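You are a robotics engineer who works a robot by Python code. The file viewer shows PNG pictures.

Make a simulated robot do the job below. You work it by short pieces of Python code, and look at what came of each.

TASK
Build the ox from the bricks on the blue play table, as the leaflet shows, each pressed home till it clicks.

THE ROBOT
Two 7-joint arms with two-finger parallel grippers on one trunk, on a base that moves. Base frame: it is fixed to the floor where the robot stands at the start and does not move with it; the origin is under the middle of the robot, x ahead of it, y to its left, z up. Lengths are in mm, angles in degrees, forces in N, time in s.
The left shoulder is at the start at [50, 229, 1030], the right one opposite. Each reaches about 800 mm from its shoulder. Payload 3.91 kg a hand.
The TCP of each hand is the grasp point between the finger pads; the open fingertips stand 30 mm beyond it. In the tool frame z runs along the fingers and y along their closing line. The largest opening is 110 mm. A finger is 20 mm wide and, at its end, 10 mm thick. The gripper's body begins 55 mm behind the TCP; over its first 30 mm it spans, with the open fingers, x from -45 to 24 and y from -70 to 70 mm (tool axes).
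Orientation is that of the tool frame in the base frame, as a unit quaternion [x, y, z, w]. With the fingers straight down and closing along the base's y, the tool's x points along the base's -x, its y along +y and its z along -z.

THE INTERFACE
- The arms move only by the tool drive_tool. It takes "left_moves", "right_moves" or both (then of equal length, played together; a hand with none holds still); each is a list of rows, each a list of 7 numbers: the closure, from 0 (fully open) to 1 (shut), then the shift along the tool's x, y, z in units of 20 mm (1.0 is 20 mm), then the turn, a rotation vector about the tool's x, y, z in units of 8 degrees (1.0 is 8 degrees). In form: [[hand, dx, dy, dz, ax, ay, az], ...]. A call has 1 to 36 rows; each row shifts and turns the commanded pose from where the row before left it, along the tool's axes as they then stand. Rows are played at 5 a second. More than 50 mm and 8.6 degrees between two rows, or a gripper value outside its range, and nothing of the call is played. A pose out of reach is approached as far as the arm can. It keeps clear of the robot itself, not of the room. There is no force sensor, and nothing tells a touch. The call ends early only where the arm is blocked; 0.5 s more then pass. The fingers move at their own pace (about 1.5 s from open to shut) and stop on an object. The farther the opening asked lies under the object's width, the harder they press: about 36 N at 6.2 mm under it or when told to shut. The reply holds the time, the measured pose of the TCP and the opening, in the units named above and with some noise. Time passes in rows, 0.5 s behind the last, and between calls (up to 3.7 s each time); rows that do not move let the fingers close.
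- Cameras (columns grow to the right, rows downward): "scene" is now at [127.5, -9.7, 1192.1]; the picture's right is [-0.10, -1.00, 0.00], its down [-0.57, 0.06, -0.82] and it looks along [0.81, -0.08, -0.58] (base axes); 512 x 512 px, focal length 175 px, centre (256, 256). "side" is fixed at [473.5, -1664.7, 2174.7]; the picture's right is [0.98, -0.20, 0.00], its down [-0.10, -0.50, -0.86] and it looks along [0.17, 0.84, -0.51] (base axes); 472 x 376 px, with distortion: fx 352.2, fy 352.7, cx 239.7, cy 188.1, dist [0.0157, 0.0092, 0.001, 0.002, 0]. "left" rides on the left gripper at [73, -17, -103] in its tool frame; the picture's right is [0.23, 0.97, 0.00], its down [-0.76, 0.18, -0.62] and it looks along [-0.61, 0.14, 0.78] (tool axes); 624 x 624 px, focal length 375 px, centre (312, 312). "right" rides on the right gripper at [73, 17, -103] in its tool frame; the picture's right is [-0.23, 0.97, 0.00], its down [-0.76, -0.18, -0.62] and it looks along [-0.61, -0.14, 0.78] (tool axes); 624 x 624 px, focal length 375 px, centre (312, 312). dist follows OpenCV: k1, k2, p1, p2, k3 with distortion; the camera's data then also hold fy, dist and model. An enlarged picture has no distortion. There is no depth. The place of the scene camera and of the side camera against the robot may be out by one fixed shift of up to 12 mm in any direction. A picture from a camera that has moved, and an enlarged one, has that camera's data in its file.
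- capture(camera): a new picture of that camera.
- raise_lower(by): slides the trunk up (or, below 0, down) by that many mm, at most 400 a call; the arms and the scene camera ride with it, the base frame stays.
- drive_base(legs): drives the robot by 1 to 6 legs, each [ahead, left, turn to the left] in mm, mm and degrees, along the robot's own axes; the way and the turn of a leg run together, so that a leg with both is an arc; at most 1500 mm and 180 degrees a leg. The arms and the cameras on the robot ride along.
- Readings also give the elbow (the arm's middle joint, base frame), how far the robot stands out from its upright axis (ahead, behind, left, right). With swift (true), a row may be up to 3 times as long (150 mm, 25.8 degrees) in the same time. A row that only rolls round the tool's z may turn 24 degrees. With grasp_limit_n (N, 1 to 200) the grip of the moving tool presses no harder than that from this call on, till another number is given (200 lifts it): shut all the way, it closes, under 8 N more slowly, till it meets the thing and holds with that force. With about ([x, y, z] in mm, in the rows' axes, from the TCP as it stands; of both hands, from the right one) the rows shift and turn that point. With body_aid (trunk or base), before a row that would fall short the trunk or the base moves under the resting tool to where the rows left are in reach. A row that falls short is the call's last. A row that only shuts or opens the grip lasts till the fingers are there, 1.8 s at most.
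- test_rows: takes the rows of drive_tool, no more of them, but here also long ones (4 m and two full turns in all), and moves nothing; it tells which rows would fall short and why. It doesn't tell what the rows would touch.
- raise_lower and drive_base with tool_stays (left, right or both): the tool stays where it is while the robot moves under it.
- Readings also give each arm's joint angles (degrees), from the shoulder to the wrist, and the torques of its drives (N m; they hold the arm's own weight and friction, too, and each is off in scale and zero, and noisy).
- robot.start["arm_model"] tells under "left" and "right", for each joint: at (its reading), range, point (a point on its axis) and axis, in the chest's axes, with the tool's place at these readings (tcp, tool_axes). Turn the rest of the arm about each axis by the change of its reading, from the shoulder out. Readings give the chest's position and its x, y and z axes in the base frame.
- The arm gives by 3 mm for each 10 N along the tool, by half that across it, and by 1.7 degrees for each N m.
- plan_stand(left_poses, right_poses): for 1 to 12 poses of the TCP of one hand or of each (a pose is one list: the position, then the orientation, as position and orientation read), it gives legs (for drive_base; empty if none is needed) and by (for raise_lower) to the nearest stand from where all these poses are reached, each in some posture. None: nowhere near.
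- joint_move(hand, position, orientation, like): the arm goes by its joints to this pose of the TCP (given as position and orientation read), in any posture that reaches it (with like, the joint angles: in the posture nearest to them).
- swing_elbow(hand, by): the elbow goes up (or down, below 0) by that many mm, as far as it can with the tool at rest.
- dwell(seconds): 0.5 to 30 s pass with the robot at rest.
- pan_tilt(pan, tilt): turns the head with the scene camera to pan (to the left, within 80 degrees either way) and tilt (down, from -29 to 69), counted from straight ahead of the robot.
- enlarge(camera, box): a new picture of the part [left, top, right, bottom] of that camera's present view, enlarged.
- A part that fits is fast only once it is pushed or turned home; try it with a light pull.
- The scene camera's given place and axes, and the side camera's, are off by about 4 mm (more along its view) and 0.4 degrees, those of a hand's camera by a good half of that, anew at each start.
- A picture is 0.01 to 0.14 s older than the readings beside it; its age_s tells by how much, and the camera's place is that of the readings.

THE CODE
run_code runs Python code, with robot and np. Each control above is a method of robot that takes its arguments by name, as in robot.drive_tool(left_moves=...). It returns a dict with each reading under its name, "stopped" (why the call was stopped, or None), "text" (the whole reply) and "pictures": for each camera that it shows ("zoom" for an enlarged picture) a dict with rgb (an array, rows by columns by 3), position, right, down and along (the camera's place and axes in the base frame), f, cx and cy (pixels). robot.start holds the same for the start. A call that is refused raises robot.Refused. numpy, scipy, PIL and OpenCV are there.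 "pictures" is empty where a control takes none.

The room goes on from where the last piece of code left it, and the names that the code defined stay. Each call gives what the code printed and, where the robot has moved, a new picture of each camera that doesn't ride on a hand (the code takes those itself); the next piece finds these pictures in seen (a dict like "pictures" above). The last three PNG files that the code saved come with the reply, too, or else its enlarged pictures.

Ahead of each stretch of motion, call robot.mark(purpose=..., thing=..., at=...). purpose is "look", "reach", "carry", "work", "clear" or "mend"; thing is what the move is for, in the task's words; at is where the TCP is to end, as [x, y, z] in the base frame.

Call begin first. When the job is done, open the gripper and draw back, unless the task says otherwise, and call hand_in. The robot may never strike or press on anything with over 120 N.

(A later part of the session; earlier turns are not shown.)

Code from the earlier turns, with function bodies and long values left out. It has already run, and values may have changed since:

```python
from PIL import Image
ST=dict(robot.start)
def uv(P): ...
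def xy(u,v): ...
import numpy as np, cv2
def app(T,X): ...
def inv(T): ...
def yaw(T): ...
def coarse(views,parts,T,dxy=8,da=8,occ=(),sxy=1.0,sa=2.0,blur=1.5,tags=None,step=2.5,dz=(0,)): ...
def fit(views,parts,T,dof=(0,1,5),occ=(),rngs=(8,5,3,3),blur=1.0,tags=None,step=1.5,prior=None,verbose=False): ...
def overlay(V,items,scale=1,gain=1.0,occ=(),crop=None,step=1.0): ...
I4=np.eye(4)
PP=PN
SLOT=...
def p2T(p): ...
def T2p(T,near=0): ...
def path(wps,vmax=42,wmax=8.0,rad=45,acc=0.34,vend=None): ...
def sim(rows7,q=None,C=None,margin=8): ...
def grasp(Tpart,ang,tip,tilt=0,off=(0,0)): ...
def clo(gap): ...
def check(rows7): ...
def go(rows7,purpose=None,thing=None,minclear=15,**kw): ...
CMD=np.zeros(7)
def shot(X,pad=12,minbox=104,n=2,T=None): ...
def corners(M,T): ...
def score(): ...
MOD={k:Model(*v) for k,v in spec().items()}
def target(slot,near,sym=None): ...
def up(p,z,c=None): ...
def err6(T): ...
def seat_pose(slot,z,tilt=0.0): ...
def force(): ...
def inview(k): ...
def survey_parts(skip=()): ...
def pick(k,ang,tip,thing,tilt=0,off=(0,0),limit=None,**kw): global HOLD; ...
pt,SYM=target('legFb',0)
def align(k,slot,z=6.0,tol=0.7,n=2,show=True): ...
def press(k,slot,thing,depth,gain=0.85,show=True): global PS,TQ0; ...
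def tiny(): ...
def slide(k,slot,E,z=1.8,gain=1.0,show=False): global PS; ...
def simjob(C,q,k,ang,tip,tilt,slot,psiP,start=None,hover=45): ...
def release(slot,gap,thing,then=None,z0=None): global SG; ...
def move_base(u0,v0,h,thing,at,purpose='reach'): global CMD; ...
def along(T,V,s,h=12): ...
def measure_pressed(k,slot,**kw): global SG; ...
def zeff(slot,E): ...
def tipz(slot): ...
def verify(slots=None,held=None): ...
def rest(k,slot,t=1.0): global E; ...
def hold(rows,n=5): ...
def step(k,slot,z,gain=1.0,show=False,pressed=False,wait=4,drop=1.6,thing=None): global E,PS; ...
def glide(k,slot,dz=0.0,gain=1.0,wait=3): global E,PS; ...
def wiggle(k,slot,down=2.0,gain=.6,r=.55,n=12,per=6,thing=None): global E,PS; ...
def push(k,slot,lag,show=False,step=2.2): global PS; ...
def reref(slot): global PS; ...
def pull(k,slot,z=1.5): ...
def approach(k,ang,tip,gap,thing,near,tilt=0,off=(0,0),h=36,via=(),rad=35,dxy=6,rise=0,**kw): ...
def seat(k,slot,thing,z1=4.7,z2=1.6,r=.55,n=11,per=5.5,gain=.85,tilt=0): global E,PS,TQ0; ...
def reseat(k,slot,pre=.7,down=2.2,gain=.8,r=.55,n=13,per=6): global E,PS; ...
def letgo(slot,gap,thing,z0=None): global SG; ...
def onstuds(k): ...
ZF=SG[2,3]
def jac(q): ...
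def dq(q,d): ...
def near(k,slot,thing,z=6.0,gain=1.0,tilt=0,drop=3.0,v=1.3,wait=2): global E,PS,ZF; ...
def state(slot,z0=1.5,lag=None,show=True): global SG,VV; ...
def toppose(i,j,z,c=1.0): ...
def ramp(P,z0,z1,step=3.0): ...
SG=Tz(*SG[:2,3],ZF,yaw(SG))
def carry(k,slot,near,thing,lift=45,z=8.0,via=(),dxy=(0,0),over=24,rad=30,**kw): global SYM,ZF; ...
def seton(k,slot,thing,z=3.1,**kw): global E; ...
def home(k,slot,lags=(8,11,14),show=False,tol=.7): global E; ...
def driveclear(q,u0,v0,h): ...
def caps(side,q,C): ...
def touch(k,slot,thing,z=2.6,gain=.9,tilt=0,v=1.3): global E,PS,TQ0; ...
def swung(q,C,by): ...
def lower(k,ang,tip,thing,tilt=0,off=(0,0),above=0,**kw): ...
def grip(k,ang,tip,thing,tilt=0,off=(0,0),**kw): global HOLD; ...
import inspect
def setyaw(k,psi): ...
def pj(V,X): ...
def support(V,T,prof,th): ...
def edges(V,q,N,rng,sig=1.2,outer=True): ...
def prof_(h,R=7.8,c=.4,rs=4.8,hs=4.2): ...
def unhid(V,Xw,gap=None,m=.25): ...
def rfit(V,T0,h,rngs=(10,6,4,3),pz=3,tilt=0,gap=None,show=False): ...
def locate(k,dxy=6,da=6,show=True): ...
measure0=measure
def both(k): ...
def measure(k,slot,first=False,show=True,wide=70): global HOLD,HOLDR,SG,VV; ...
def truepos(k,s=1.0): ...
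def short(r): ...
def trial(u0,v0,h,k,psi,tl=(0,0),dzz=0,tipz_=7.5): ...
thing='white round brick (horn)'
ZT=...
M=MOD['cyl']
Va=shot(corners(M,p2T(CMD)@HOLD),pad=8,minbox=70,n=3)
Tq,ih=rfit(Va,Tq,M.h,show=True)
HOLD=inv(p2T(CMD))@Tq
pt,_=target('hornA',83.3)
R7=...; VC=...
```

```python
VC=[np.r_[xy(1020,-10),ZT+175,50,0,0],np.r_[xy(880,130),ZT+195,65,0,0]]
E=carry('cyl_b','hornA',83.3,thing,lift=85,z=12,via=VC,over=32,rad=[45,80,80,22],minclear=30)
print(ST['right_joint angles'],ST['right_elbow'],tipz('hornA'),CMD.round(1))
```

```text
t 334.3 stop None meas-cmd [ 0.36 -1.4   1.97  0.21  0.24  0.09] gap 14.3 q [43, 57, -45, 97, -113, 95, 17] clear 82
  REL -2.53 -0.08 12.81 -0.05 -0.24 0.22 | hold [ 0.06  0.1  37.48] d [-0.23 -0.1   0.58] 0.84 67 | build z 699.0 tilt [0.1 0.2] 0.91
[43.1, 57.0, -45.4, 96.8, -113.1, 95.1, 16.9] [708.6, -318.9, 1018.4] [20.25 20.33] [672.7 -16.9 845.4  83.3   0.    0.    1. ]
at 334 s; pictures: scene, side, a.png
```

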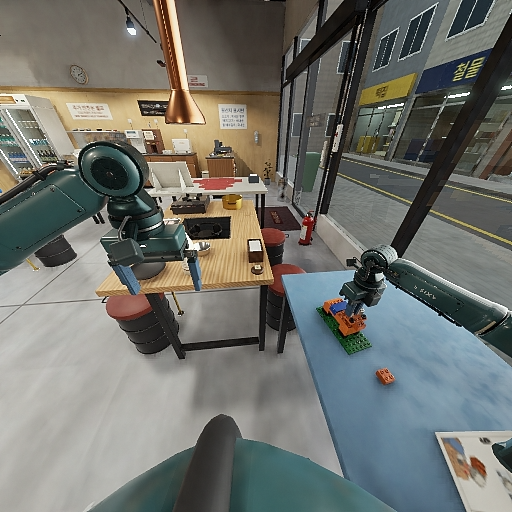

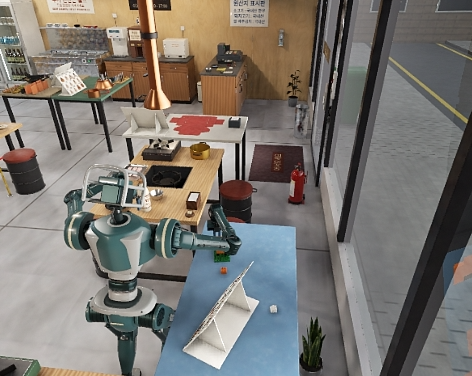

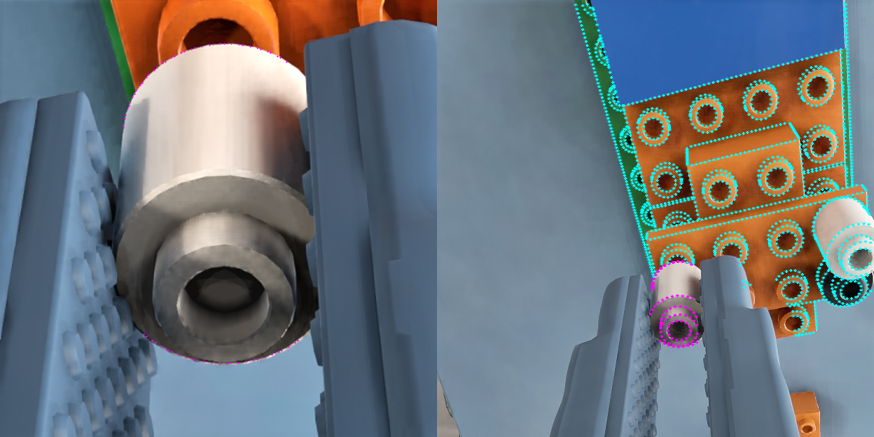

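```python
E=near('cyl_b','hornA',thing,z=7.8,gain=1.0,drop=3.0)
print(np.array(ST['right_position'])-CMD[:3])
```

```text
REL 0.53 0.94 7.36 -0.04 -0.20 -0.28 | hold [ 0.36  0.21 36.82] d [ 0.3   0.11 -0.66] 0.87 68 | build z 700.1 tilt [0.1 0.2] 0.89
  cmd [ 0.22  2.5  -5.03 -0.22] arm error [-1.02  0.34 -1.1 ] -0.28 [43.0, 56.3, -45.7, 95.9, -113.7, 94.5, 17.2]
[-1.35944823 -0.50081119 -0.00177938]
at 336 s; pictures: scene, side, a.png
```

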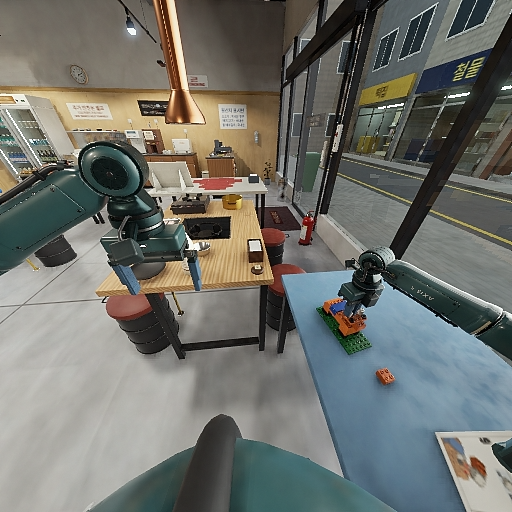

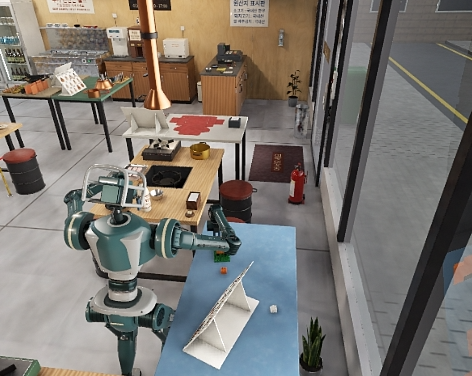

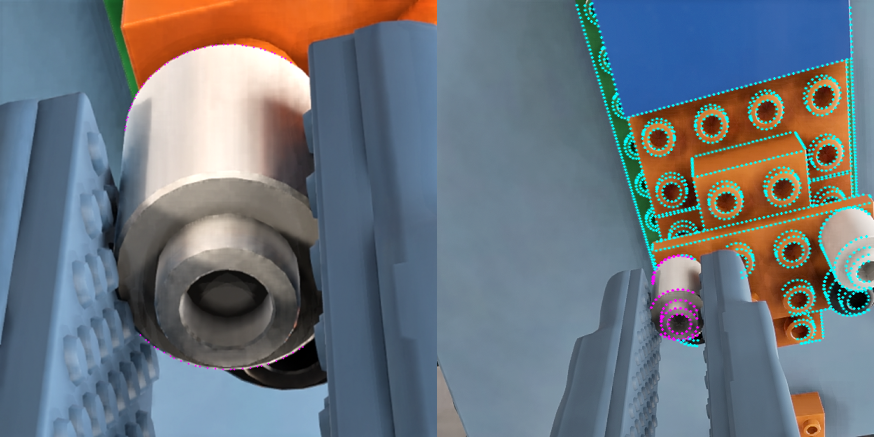

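```python
E=touch('cyl_b','hornA',thing,z=3.1,gain=.7)
print(E.round(2),zeff('hornA',E),tipz('hornA'),ZF-SG[2,3])
```

```text
REL -0.17 -0.80 3.61 -0.05 -0.17 -0.16 | hold [ 0.4   0.22 36.73] d [ 0.04  0.   -0.09] 0.94 68 | build z 699.7 tilt [0.1 0.2] 0.89
  cmd [ 0.6  -0.46] arm error [ 1.03 -0.48  0.42] on studs False
[-0.17 -0.8   3.61 -0.05 -0.17 -0.16] 3.54 [10.31 10.37] 0.41088518148774256
at 337 s; pictures: scene, side, a.png
```

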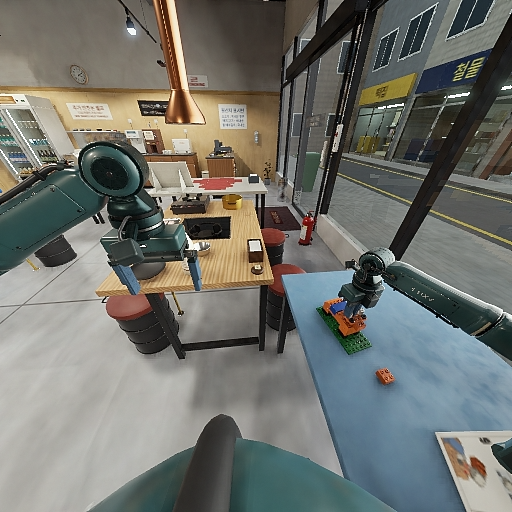

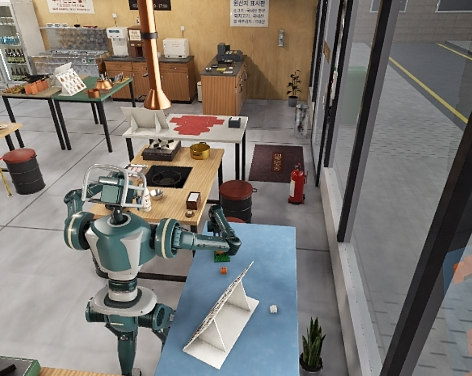

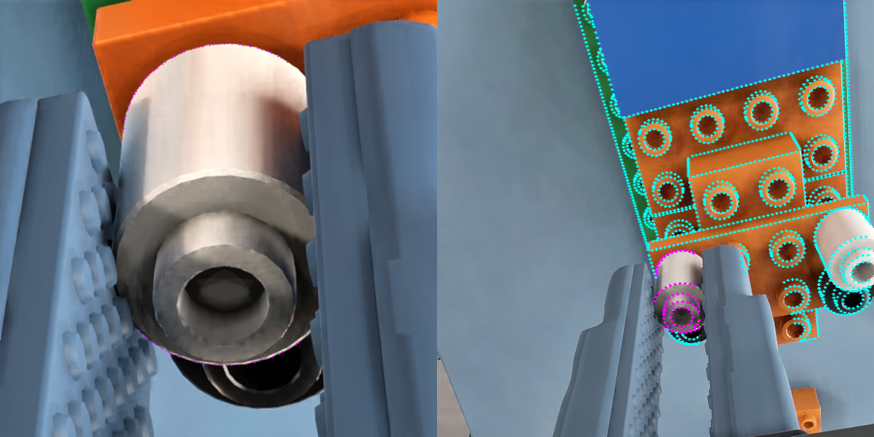

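```python
E=reseat('cyl_b','hornA',gain=.7,down=1.3,r=.55,pre=.6,n=11)
print(E.round(2),onstuds('cyl_b'),tipz('hornA'),ZF-SG[2,3])
```

```text
shift [-0.54  0.18  0.    0.11]
  REL -0.09 0.03 2.58 -0.07 -0.25 0.29 | hold [ 0.39  0.22 36.75] d [-0.01 -0.    0.01] 0.94 68 | build z 699.4 tilt [0.1 0.2] 0.9
  give 2 N zeff 2.75
[-0.09  0.03  2.58 -0.07 -0.25  0.29] True [9.28 9.37] 0.7427840206722749
at 340 s; pictures: scene, side, a.png
```

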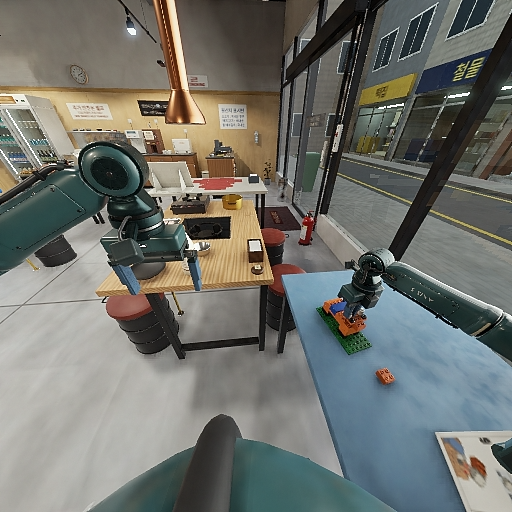

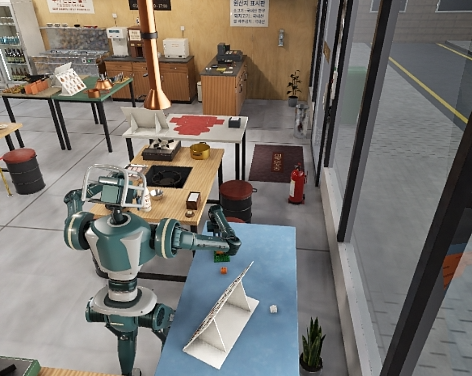

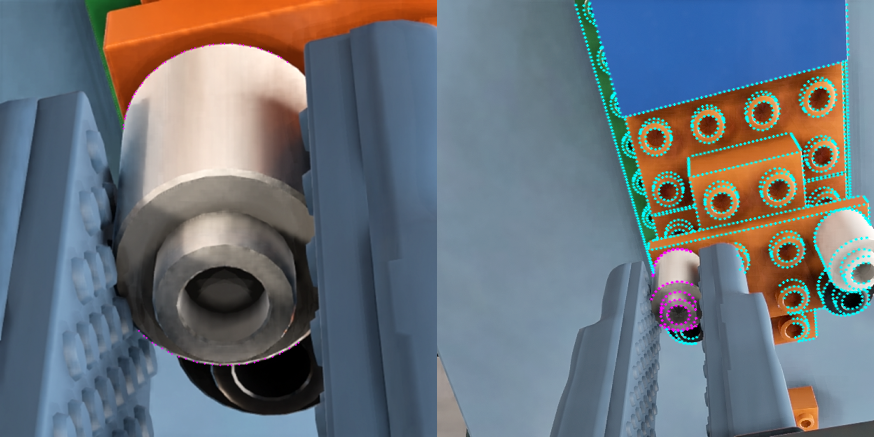

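```python
E=home('cyl_b','hornA',(4.2,),show=False)
print(E.round(2),zeff('hornA',E));verify(['eyeB','hornB','brow','tile','neck'],held='cyl_b')
```

```text
REL -0.06 0.01 -0.49 0.01 -0.25 0.37 | hold [ 0.38  0.21 36.76] d [-0.01 -0.01  0.01] 0.97 68 | build z 696.4 tilt [0.  0.3] 0.89
  F [-1.6 -2.3  5.4] by give 12 N  zeff -0.38 tips [6.22 6.31]
[-0.06  0.01 -0.49  0.01 -0.25  0.37] -0.38
heights {'neck': (-0.21, 0.85, 294), 'tile': (0.41, 1.0, 209), 'brow': (-0.05, 0.85, 285), 'eyeB': (0.04, 0.45, 112), 'hornB': (0.04, 0.56, 209)}
at 341 s; pictures: scene, side, a.png
```

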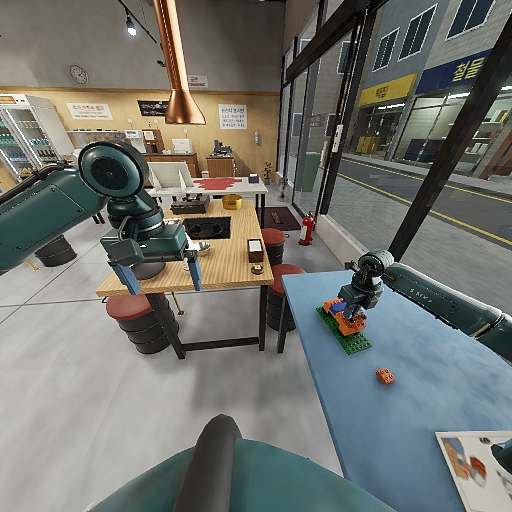

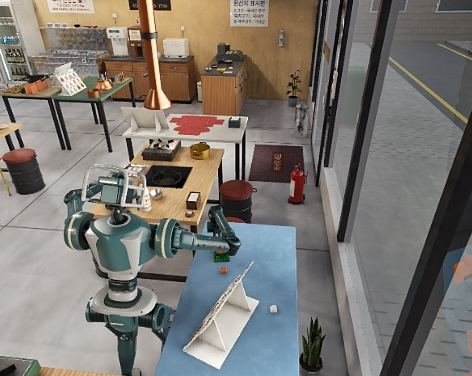

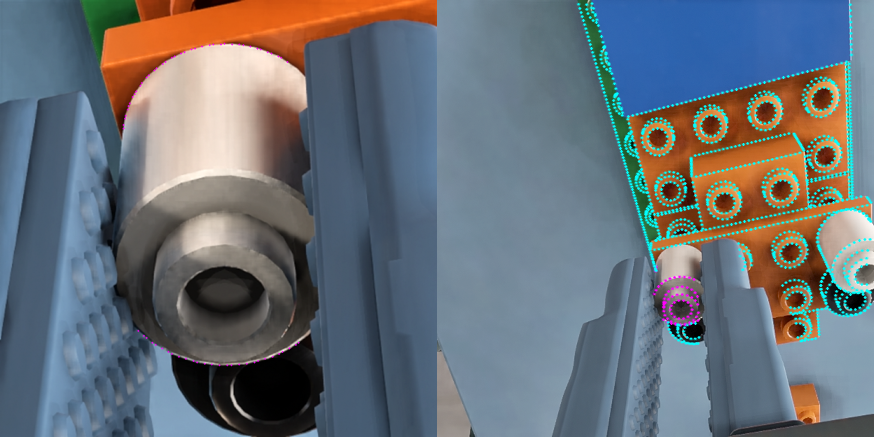

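```python
E2=pull('cyl_b','hornA',z=1.3);print(zeff('hornA',E2),SG[2,3]-ZF)
letgo('hornA',28,thing,z0=-.2)
for psi,ang in((80,90),(-10,0)):
    pg=T2p(grasp(PP['b22'],ang,4),psi);c=clo(52)
    R7=path([CMD,up(CMD,32),np.r_[pg[:2],CMD[2]+20,pg[3],0,0,c],up(pg,32,c)],rad=[12,60]);R7=np.vstack([R7,path([R7[-1],up(pg,0,c)],vmax=20)]);print(short(sim(R7)))
    print([(sim(R7[:n])['endclear'],sim(R7[:n])['elbow'].tolist()) for n in range(2,len(R7)+1,2)])
tiny()
```

```text
REL -0.07 -0.00 -0.40 -0.56 -0.32 0.42 | hold [ 0.38  0.21 36.76] d [-0.  0.  0.] 0.96 68 | build z 701.1 tilt [0.6 0.2] 0.89
  after pull, change [-0.   -0.02  0.09]
-0.28 0.9661043851781415
{'q': [15.0, 80.0, -50.0, 109.0, -113.0, 61.0, 22.0], 'clear': (61, 'up'), 'end': (65, 'up'), 'err': 0.1, 'elbow': [722.0, -429.0, 1075.0], 'n': 12}
[((76, 'up'), [713.0, -327.0, 1027.0]), ((73, 'up'), [727.0, -408.0, 1079.0]), ((108, 'fore'), [725.0, -441.0, 1123.0]), ((84, 'up'), [725.0, -434.0, 1097.0]), ((75, 'up'), [724.0, -432.0, 1086.0]), ((65, 'up'), [722.0, -429.0, 1075.0])]
{'q': [9.0, 79.0, -44.0, 109.0, -114.0, 63.0, 112.0], 'clear': (57, 'up'), 'end': (60, 'up'), 'err': 0.1, 'elbow': [720.0, -433.0, 1069.0], 'n': 20}
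[((82, 'up'), [711.0, -317.0, 1023.0]), ((67, 'up'), [716.0, -343.0, 1029.0]), ((58, 'up'), [720.0, -368.0, 1039.0]), ((59, 'up'), [723.0, -394.0, 1056.0]), ((73, 'up'), [726.0, -417.0, 1081.0]), ((99, 'up'), [726.0, -435.0, 1112.0]), ((95, 'finger'), [725.0, -441.0, 1121.0]), ((79, 'finger'), [723.0, -437.0, 1093.0]), ((70, 'up'), [722.0, -435.0, 1081.0]), ((60, 'up'), [720.0, -433.0, 1069.0])]
at 342 s; pictures: scene, side, a.png
```

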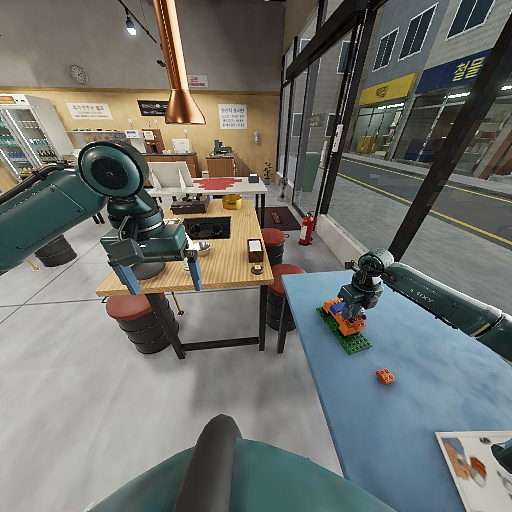

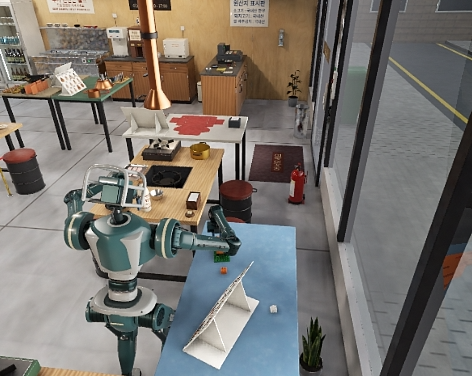

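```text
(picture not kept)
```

```python
thing='orange 2x2 brick'
pg=T2p(grasp(PP['b22'],90,4),80);c=clo(52)
R7=path([CMD,up(CMD,32),np.r_[pg[:2],CMD[2]+20,pg[3],0,0,c],up(pg,32,c)],rad=[12,60],vend=.25)
go(hold(R7,1),'reach',thing,minclear=35)
ZT=699.7-(ST['right_position'][2]-CMD[2]);locate('b22',6,6);ZT=702
print(ST['right_elbow'])
```

```text
t 344.8 stop None meas-cmd [-1.42 -1.94  0.4  -0.01  0.16  0.01] gap 52.1 q [16, 84, -49, 114, -110, 63, 23] clear 85
b22 shift [1.1 0.3] 0.1 z 700.49 inl 0.85
[724.5, -435.6, 1097.3]
at 345 s; pictures: scene, side, a.png
```

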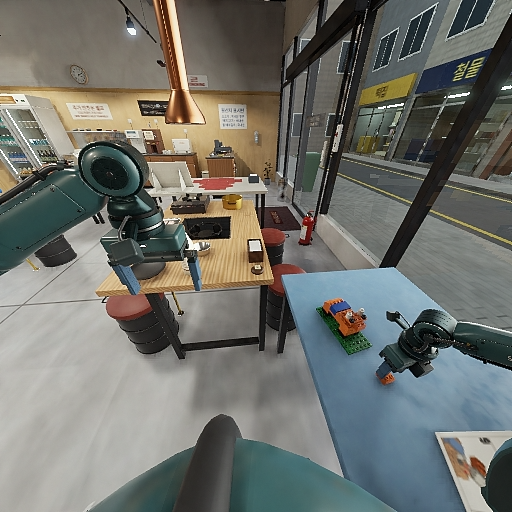

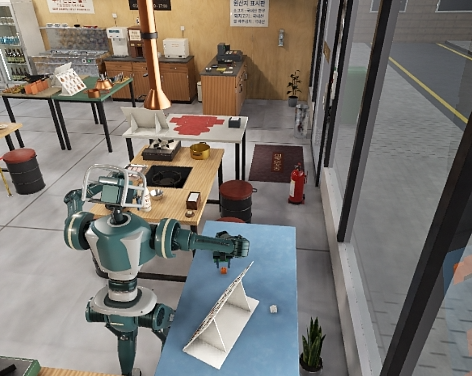

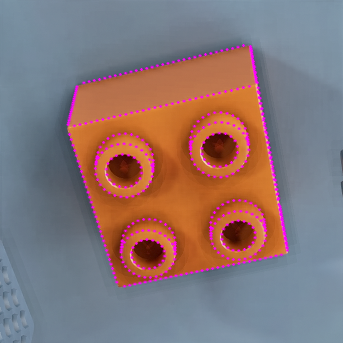

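```python
truepos('b22',.6)
pick('b22',90,5,thing,minclear=35)
print(ST['right_finger_gap'],'tips by reading',ST['right_position'][2]-30-699.7)
assert 28<ST['right_finger_gap']<33
E=carry('b22','head',-7,thing,lift=45,z=12,dxy=(19,0),over=22,rad=[70,20],minclear=35)
print(SYM,ST['right_joint angles'],tipz('head'),CMD.round(1))
```

```text
t 346.7 stop None meas-cmd [-1.56 -1.23  0.77 -0.06  0.16  0.01] gap 30.0 q [14, 80, -50, 110, -114, 61, 23] clear 67
30.0 tips by reading 6.7999999999999545
t 351.0 stop None meas-cmd [0.1  0.14 1.58 0.19 0.11 0.01] gap 30.0 q [36, 61, -38, 99, -113, 95, 104] clear 64
  REL 17.45 -0.61 11.84 0.04 0.02 0.13 | hold d [0.49 0.27 0.81] [-0.  -0.1  0.1] 0.76 | build z 699.4 tilt [0.1 0.1] 0.85
0 [36.1, 60.7, -38.5, 98.9, -113.0, 94.6, 103.7] [17.65 17.67] [692.9 -44.3 843.1  -6.8  -0.   -0.    1. ]
at 351 s; pictures: scene, side, a.png
```

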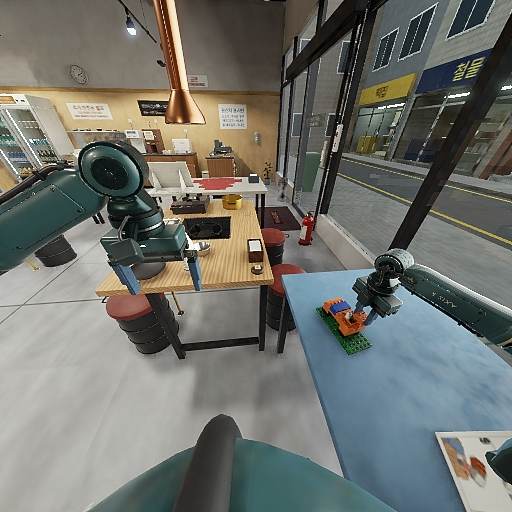

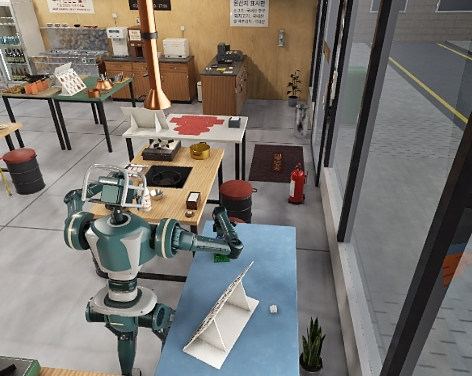

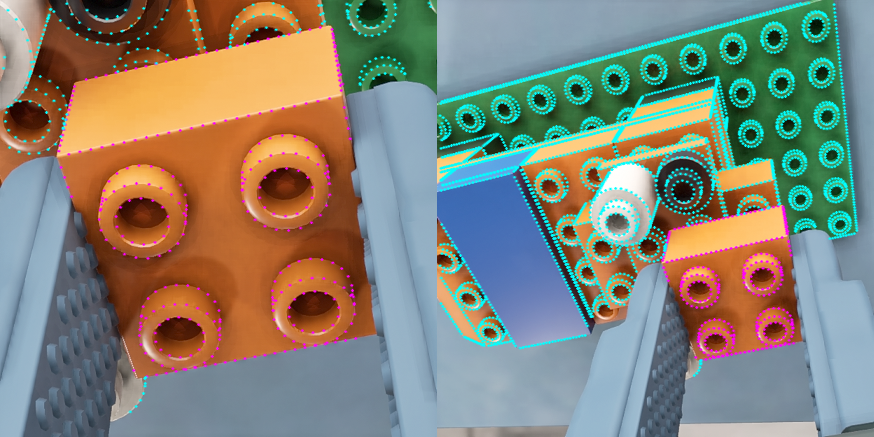

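```python
S0=SG.copy();P=seat_pose('head',8.3);ex=SG[:3,0];d=P-CMD
rows=[]
for s,dzz in((15.5,1.6),(13,.3),(10.5,0),(8,0),(5.2,0),(2.6,0),(1.0,0),(.3,0)):
    p=P.copy();p[:2]+=ex[:2]*s;p[2]+=dzz;rows.append(p)
go(hold(np.array(rows),2),'carry',thing);PS=up(P,-8.3)
E=measure('b22','head');ZF=SG[2,3]
c=SLOT['head'][1][:3,3];print('arm error or nudge',(app(S0,c)-app(SG,c)).round(2))
```

```text
t 353.1 stop None meas-cmd [ 0.34 -0.41  1.34 -0.14 -0.01  0.11] gap 30.0 q [38, 58, -40, 95, -115, 95, 103] clear 73
  REL 1.48 0.25 8.40 -0.01 -0.04 -0.42 | hold d [ 0.06  0.01 -0.14] [-0. -0. -0.] 0.78 | build z 699.5 tilt [0.1 0. ] 0.86
arm error or nudge [ 0.06 -1.19 -0.04]
at 353 s; pictures: scene, side, a.png
```

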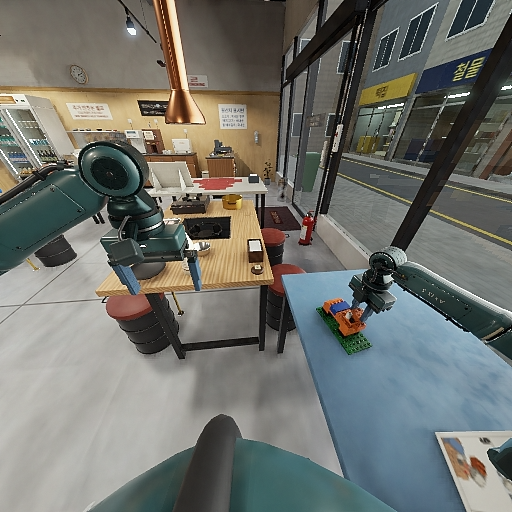

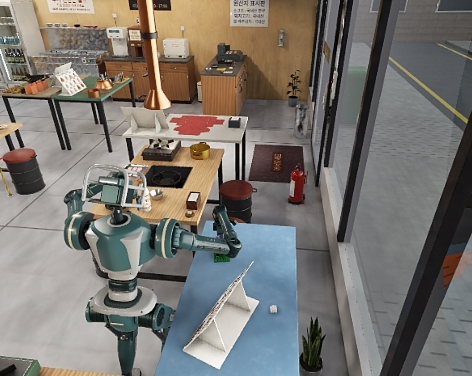

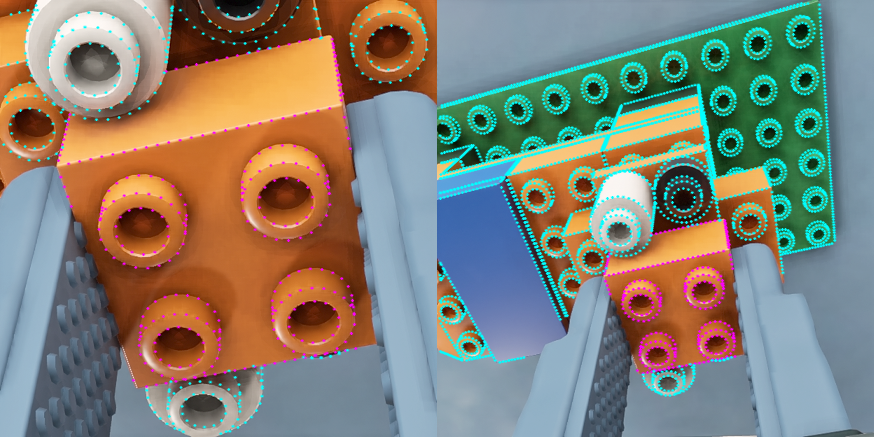

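```python
E=touch('b22','head',thing,z=3.1,gain=.85)
print(E.round(2),zeff('head',E),tipz('head'),ZF-SG[2,3]);both('b22')
```

```text
REL -0.03 -0.05 3.29 -0.03 0.12 -0.10 | hold d [-0.02 -0.05  0.02] [-0.   0.1 -0. ] 0.75 | build z 699.2 tilt [0.  0.1] 0.87
  cmd [-0.08  1.27] arm error [-0.04  0.21  0.21] on studs True
[-0.03 -0.05  3.29 -0.03  0.12 -0.1 ] 3.39 [8.98 8.99] 0.22045513189152643
at 354 s; pictures: scene, side, a.png
```

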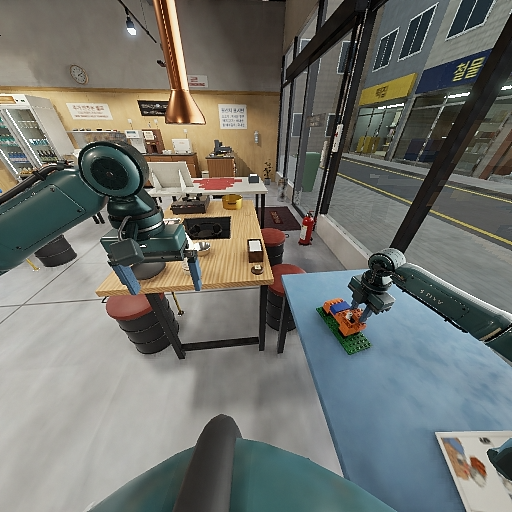

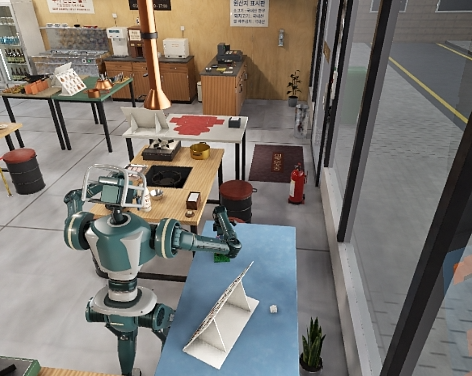

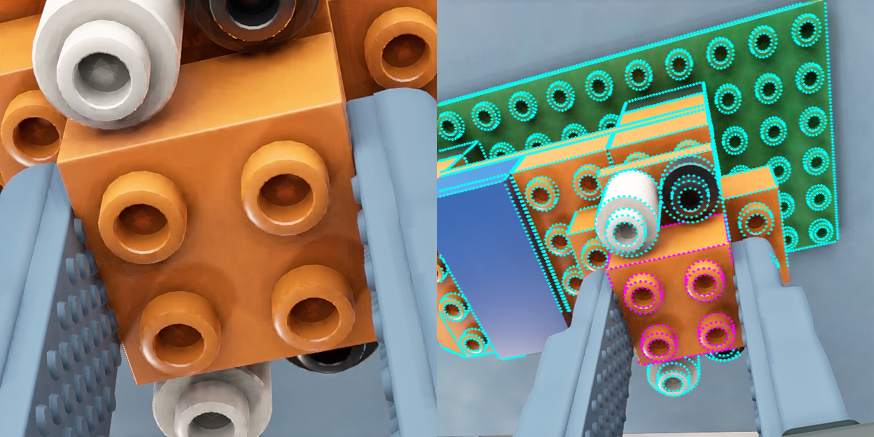

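```python
E=home('b22','head',(7.5,10),show=True)
print(E.round(2),zeff('head',E))
```

```text
REL 0.17 0.17 0.26 -0.02 -0.12 -0.06 | hold d [ 0.22  0.19 -0.35] [-0.2 -0.4  0.1] 0.73 | build z 692.0 tilt [0.3 0.1] 0.86
  F [-1.3 -6.4 13.3] by give 25 N  zeff -0.09 tips [5.55 5.65]
[ 0.17  0.17  0.26 -0.02 -0.12 -0.06] -0.09
at 356 s; pictures: scene, side, a.png
```

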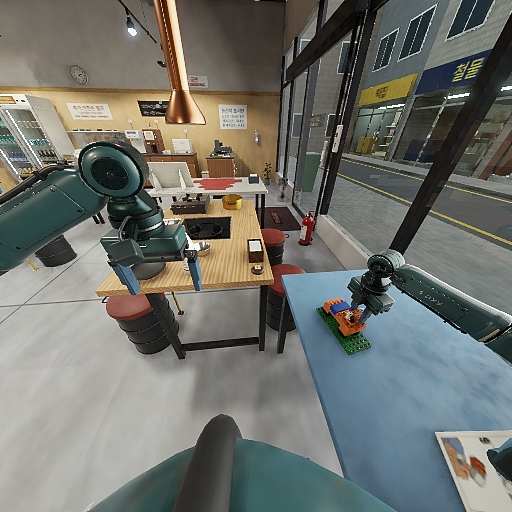

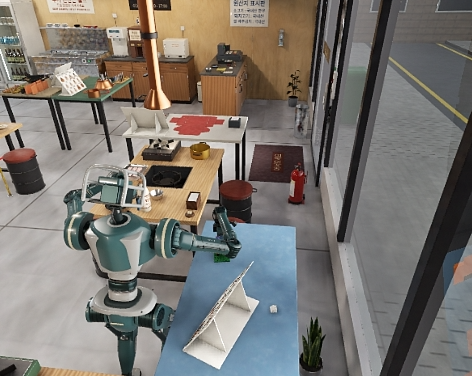

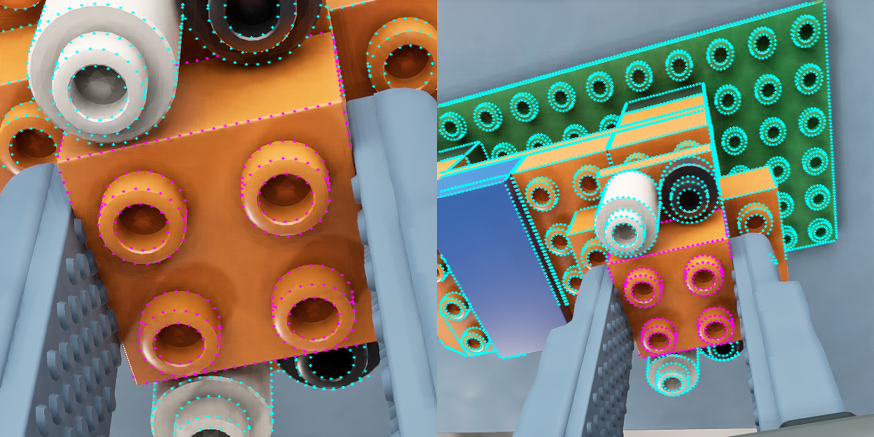

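```python
E2=pull('b22','head',z=1.4);print(zeff('head',E2),SG[2,3]-ZF)
letgo('head',52,thing,z0=0)
thing='white slope (nose)';OFFN=(-3.3,0)
G=grasp(PP['s22'],180,4,0,OFFN);pg=T2p(G,-8);c=clo(52);print(pg.round(1),(inv(G)@PP['s22']).round(2))
VIA=[np.r_[xy(860,130),ZT+190,-7,0,0],np.r_[xy(1012,-15),ZT+190,-7,0,0],np.r_[xy(1010,-170),ZT+150,-8,0,0]]
R7=path([CMD,up(CMD,34)]+[np.r_[v,c] for v in VIA]+[up(pg,55,c)],rad=[14,80,80,40],vend=.25);print(short(sim(R7)))
for n in range(2,len(R7)+1,2):
    r=sim(R7[:n]);print(n,uv(R7[n-1][:2]).round(),R7[n-1][2].round(),r['endclear'],r['q'].round(),np.r_[uv(r['elbow'][:2]),r['elbow'][2]].round())
print(short(sim(np.vstack([R7,path([R7[-1],up(pg,0,c)])]))))
print(check(R7)[1]);tiny()
```

```text
REL 0.18 0.21 0.35 -0.06 -0.30 -0.07 | hold d [ 0.04  0.01 -0.07] [-0. -0. -0.] 0.72 | build z 701.2 tilt [0.3 0. ] 0.86
  after pull, change [0.02 0.04 0.09]
-0.08 1.7335099735436188
[ 895.5 -490.3  734.7   -7.8   -0.    -0. ] [[-1.   0.   0.  -3.3]
 [ 0.   1.   0.   0. ]
 [ 0.   0.  -1.  34. ]
 [ 0.   0.   0.   1. ]]
{'q': [35.0, 108.0, -103.0, 73.0, -37.0, 39.0, 15.0], 'clear': (64, 'up'), 'end': (72, 'fore'), 'err': 0.2, 'elbow': [694.0, -503.0, 1203.0], 'n': 18}
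2 [680. 191.] 867.0 (72, 'up') [  40.   60.  -38.   96. -112.   98.  101.] [ 781.  -91. 1023.]
4 [759. 164.] 878.0 (65, 'up') [  35.   71.  -34.   93. -105.   93.   91.] [ 807. -133. 1058.]
6 [836. 134.] 888.0 (87, 'up') [ 29.  81. -32.  87. -98.  87.  80.] [ 822. -166. 1096.]
8 [904.  87.] 892.0 (122, 'fore') [ 21.  93. -35.  81. -85.  77.  67.] [ 828. -196. 1150.]
10 [965.  29.] 892.0 (95, 'body') [ 19. 102. -47.  75. -70.  67.  52.] [ 824. -213. 1192.]
12 [1005.  -42.] 883.0 (87, 'body') [ 22. 108. -64.  71. -57.  60.  38.] [ 817. -230. 1216.]
14 [1011. -123.] 864.0 (73, 'wr') [ 27. 113. -83.  75. -46.  50.  26.] [ 810. -254. 1235.]
16 [1007. -176.] 820.0 (80, 'wr') [ 33. 112. -98.  75. -39.  42.  17.] [ 812. -264. 1221.]
18 [1004. -183.] 790.0 (72, 'fore') [  35.  108. -103.   73.  -37.   39.   15.] [ 817. -258. 1203.]
{'q': [38.0, 99.0, -113.0, 66.0, -28.0, 35.0, 9.0], 'clear': (44, 'fore'), 'end': (44, 'fore'), 'err': 0.2, 'elbow': [709.0, -485.0, 1161.0], 'n': 21}
every row is in reach
at 358 s; pictures: scene, side, a.png
```

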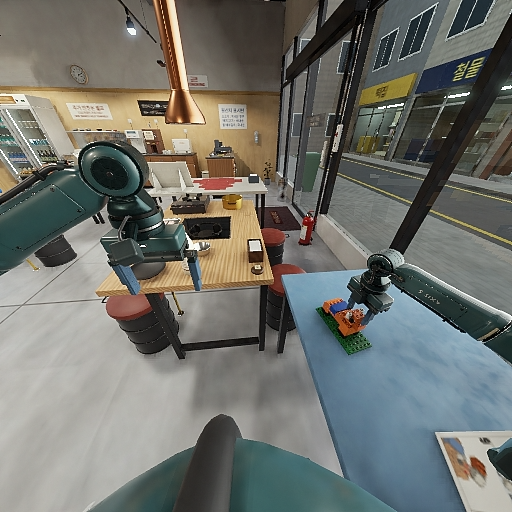

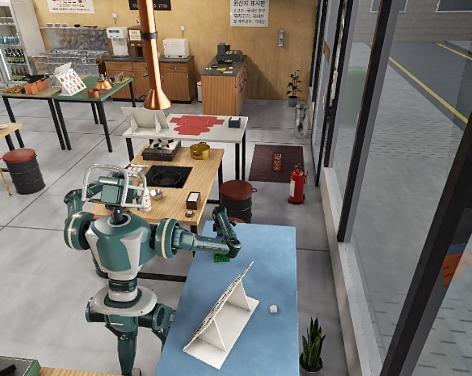

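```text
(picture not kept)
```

```python
go(hold(R7,1),'reach',thing,minclear=40)
ZT=699.7-(ST['right_position'][2]-CMD[2]);locate('s22',6,5);ZT=702
print(ST['right_joint angles'],ST['right_elbow'])
pg=T2p(grasp(PP['s22'],180,4,0,OFFN),-8);print(short(sim(path([CMD,np.r_[pg,CMD[6]]],vmax=20))))
```

```text
t 361.7 stop None meas-cmd [-2.88 -1.36 -0.82  0.28 -0.02  0.23] gap 52.7 q [34, 109, -103, 74, -36, 38, 14] clear 71
s22 shift [1.5 1.2] 0.1 z 701.37 inl 0.84
[34.5, 108.8, -103.2, 74.0, -36.4, 38.5, 14.2] [695.5, -504.3, 1202.5]
{'q': [38.0, 99.0, -112.0, 66.0, -28.0, 35.0, 9.0], 'clear': (45, 'fore'), 'end': (45, 'fore'), 'err': 0.1, 'elbow': [710.0, -484.0, 1161.0], 'n': 5}
at 362 s; pictures: scene, side, a.png
```

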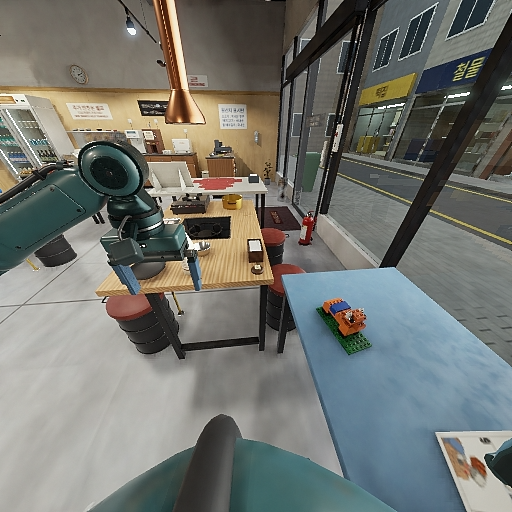

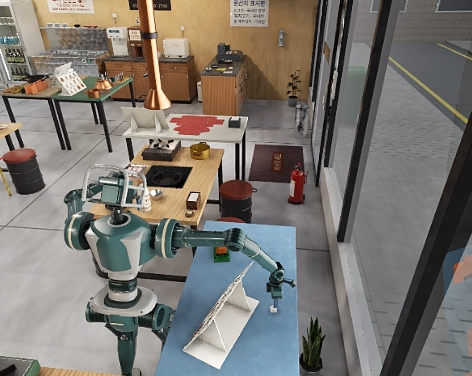

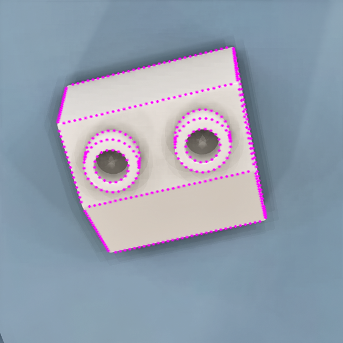

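```python
truepos('s22',.55)
lower('s22',180,4,thing,off=OFFN,minclear=30)
```

```text
t 363.6 stop None meas-cmd [ 0.38 -0.72 -0.62  0.16 -0.01  0.11] gap 52.7 q [37, 100, -112, 67, -28, 34, 8] clear 44
s22 shift [ 0.  -0.2] 0.3 z 700.66 inl 0.81
tips in the part frame [[6.78, -0.26, 4.25], [-13.22, -0.18, 4.25]]
at 364 s; pictures: scene, side, a.png
```

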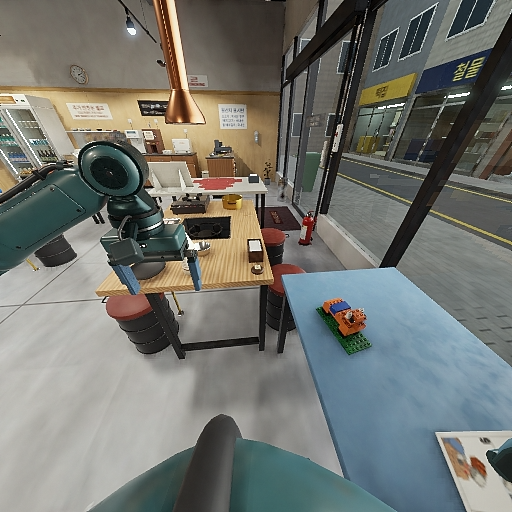

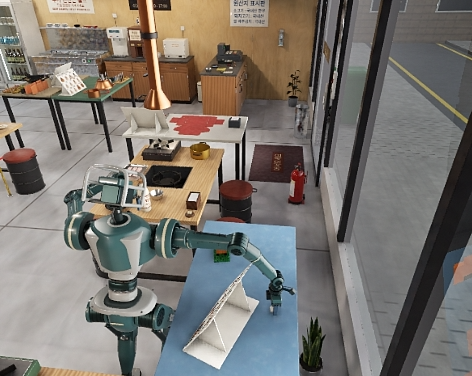

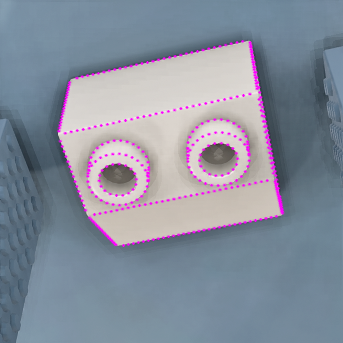

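```python
grip('s22',180,4,thing,off=OFFN,minclear=30);print(ST['right_finger_gap'],HOLD[:3,3].round(2))
M=MOD['s22'];pa=[(M,I4)];Th=p2T(CMD)@HOLD;Va=shot(corners(M,Th),pad=10,n=3)
Tq=coarse([Va],pa,Th,dxy=1.5,da=0,sxy=.25,blur=1.5,step=1,dz=(-.75,0,.75));Tq,ih=fit([Va],pa,Tq,dof=range(6),rngs=(8,5,3,3),step=.7,prior=[1,1,1,1,1,1])
print(err6(inv(Th)@Tq).round(2),ih['inl']);HOLD=inv(p2T(CMD))@Tq;HOLDN=HOLD.copy()
Image.fromarray(overlay(Va,[(pa,Tq)],gain=1,scale=.7)).save('a.png')
src=inspect.getsource(measure0).replace('def measure(','def measure0(').replace("oc=[(Mm,SG@Tp) for Mm,Tp in BUILT] if first else []","oc=[(Mm,SG@Tp) for (Mm,Tp),s in zip(BUILT,['base']+DONE) if s in('head','hornA','hornB','eyeA','eyeB','brow')]")
assert 'zip(BUILT' in src;exec(src,globals())
pt,_=target('nose',83);print(pt.round(1))
VC=[np.r_[xy(1012,-150),ZT+150,-5,0,0],np.r_[xy(1010,-5),ZT+180,15,0,0],np.r_[xy(880,120),ZT+185,50,0,0]]
R7=path([CMD,up(CMD,60)]+[np.r_[v,1] for v in VC]+[up(pt,9+30,1),up(pt,9+3.6,1)],rad=[30,50,70,80,22],vmax=38,vend=.22);print(short(sim(R7)))
print([sim(R7[:n])['endclear'] for n in range(2,len(R7)+1,1)])
```

```text
t 364.4 stop None meas-cmd [ 0.48 -0.72 -0.62  0.16 -0.01  0.11] gap 30.6 q [37, 100, -112, 67, -28, 34, 8] clear 44
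30.6 [-3.22  0.   34.25]
[ 0.19  0.19  0.23  0.05  0.09 -0.27] 0.83
[692.2 -54.8 823.1  83.6  -0.1   0. ]
{'q': [37.0, 65.0, -44.0, 100.0, -110.0, 90.0, 15.0], 'clear': (51, 'fore'), 'end': (63, 'up'), 'err': 0.1, 'elbow': [717.0, -354.0, 1033.0], 'n': 21}
[(63, 'fore'), (79, 'wr'), (75, 'body'), (74, 'wr'), (79, 'wr'), (92, 'wr'), (106, 'wr'), (117, 'fore'), (118, 'fore'), (117, 'fore'), (114, 'fore'), (109, 'up'), (97, 'up'), (86, 'up'), (77, 'up'), (69, 'up'), (65, 'up'), (65, 'up'), (64, 'up'), (63, 'up')]
at 364 s; pictures: scene, side, a.png
```

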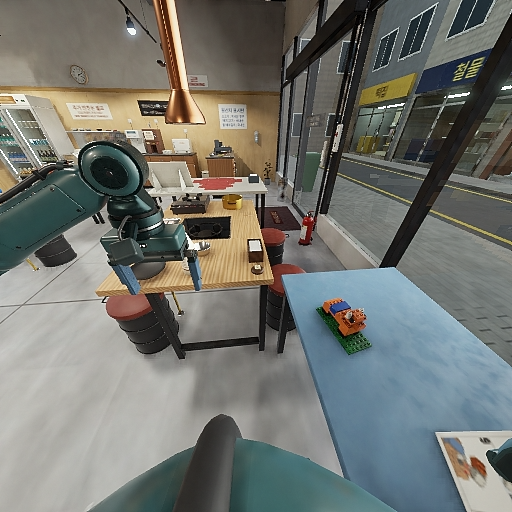

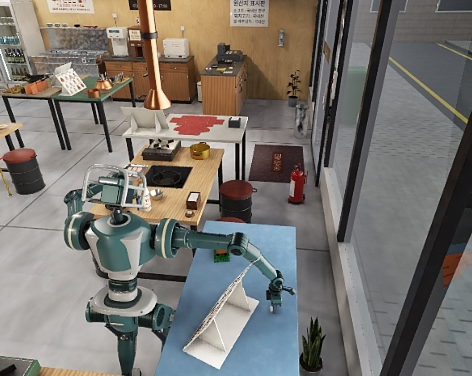

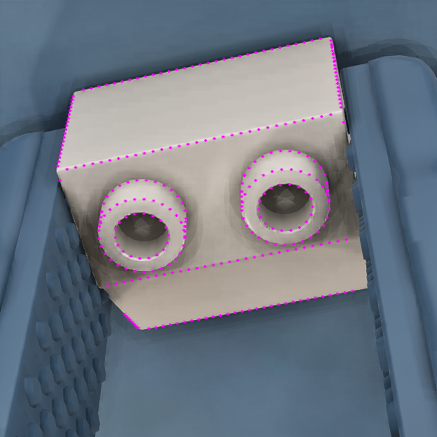

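```python
E=carry('s22','nose',83,thing,lift=60,z=8.5,via=VC,dxy=(6,0),over=30,rad=[30,50,70,80,22],minclear=35)
print(SYM,ST['right_joint angles'],tipz('nose'),CMD.round(1),err6(inv(HOLDN)@HOLD).round(2))
```

```text
t 369.7 stop None meas-cmd [-0.68 -1.03 -0.78  0.17  0.33  0.05] gap 30.6 q [37, 66, -46, 101, -110, 88, 15] clear 63
  REL 7.04 0.69 7.62 0.17 0.16 0.19 | hold d [ 0.41  0.22 -0.6 ] [ 0.2 -0.2  0.1] 0.72 | build z 700.5 tilt [0.1 0.3] 0.87
0 [37.3, 66.2, -46.1, 101.3, -109.6, 87.5, 15.3] [11.01 11.09] [691.6 -60.8 831.6  83.6  -0.1   0.    1. ] [-0.42  0.22  0.6   0.15 -0.18  0.06]
at 370 s; pictures: scene, side, a.png
```

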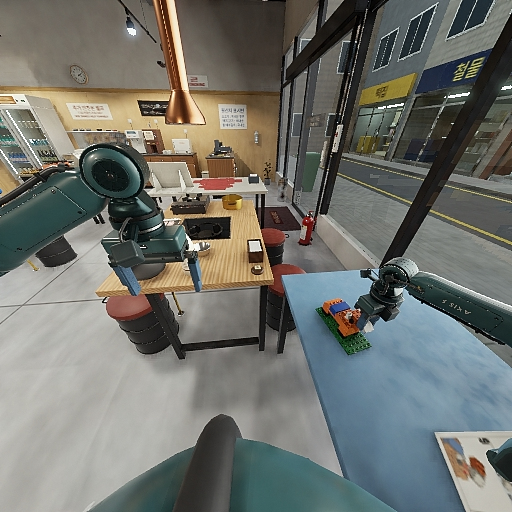

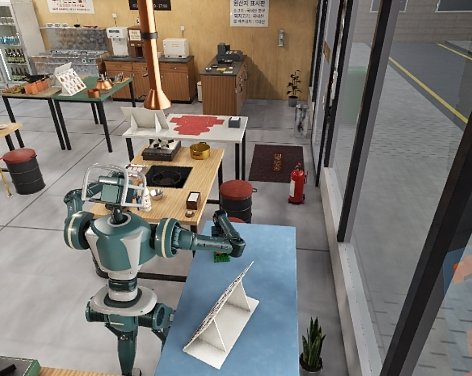

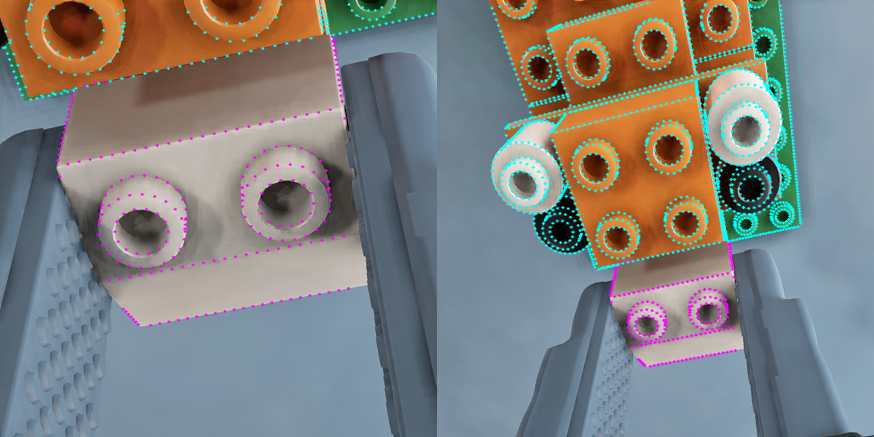

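```python
HOLD[:3,3]=(HOLD[:3,3]+HOLDN[:3,3])/2;HOLDR=HOLD.copy()
E=touch('s22','nose',thing,z=3.2,gain=1.03)
print(E.round(2),zeff('nose',E),tipz('nose'),ZF-SG[2,3],err6(inv(HOLDN)@HOLD).round(2));both('s22')
```

```text
REL -0.47 -0.14 4.19 0.10 0.33 -0.32 | hold d [ 0.02  0.01 -0.02] [-0.1  0.1 -0. ] 0.75 | build z 699.5 tilt [0.1 0.4] 0.87
  cmd [0.26 7.44] arm error [-0.1   0.28  0.97] on studs False
[-0.47 -0.14  4.19  0.1   0.33 -0.32] 3.49 [7.86 7.97] 1.0433067901618642 [-0.22  0.12  0.32  0.09 -0.08  0.02]
at 372 s; pictures: scene, side, a.png
```

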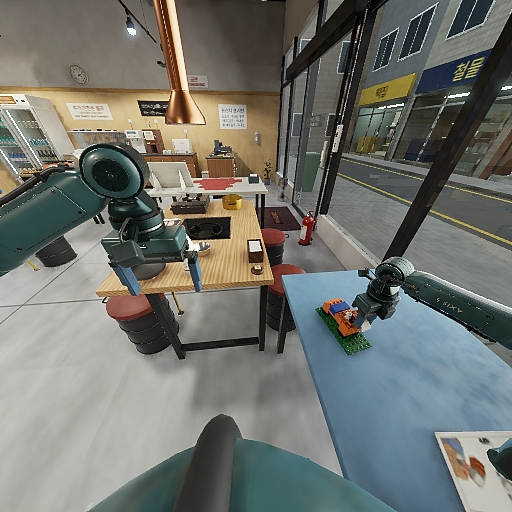

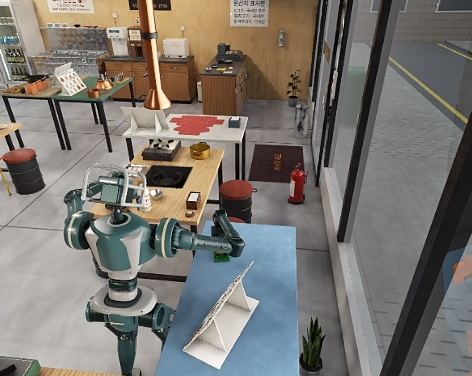

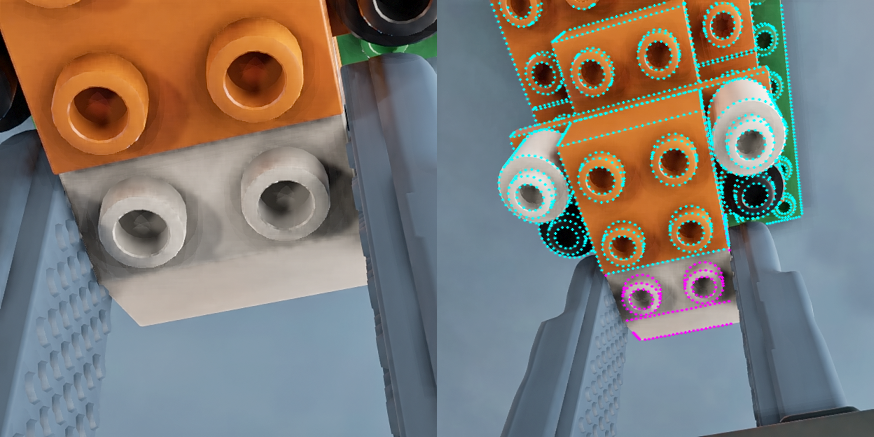

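```python
E=reseat('s22','nose',gain=.7,down=1.6,r=.42,pre=.8,n=9)
print(E.round(2),onstuds('s22'),tipz('nose'),ZF-SG[2,3],err6(inv(HOLDN)@HOLD).round(2));both('s22')
```

```text
shift [ 0.05 -0.34  0.24  0.22]
  REL 1.49 -0.48 4.01 0.13 0.31 -0.20 | hold d [ 0.06  0.02 -0.09] [ 0.  -0.1  0. ] 0.73 | build z 698.3 tilt [0.1 0.5] 0.87
  give 7 N zeff 6.68
[ 1.49 -0.48  4.01  0.13  0.31 -0.2 ] False [7.58 7.71] 2.2320122446743653 [-0.29  0.15  0.41  0.12 -0.18  0.07]
at 374 s; pictures: scene, side, a.png
```

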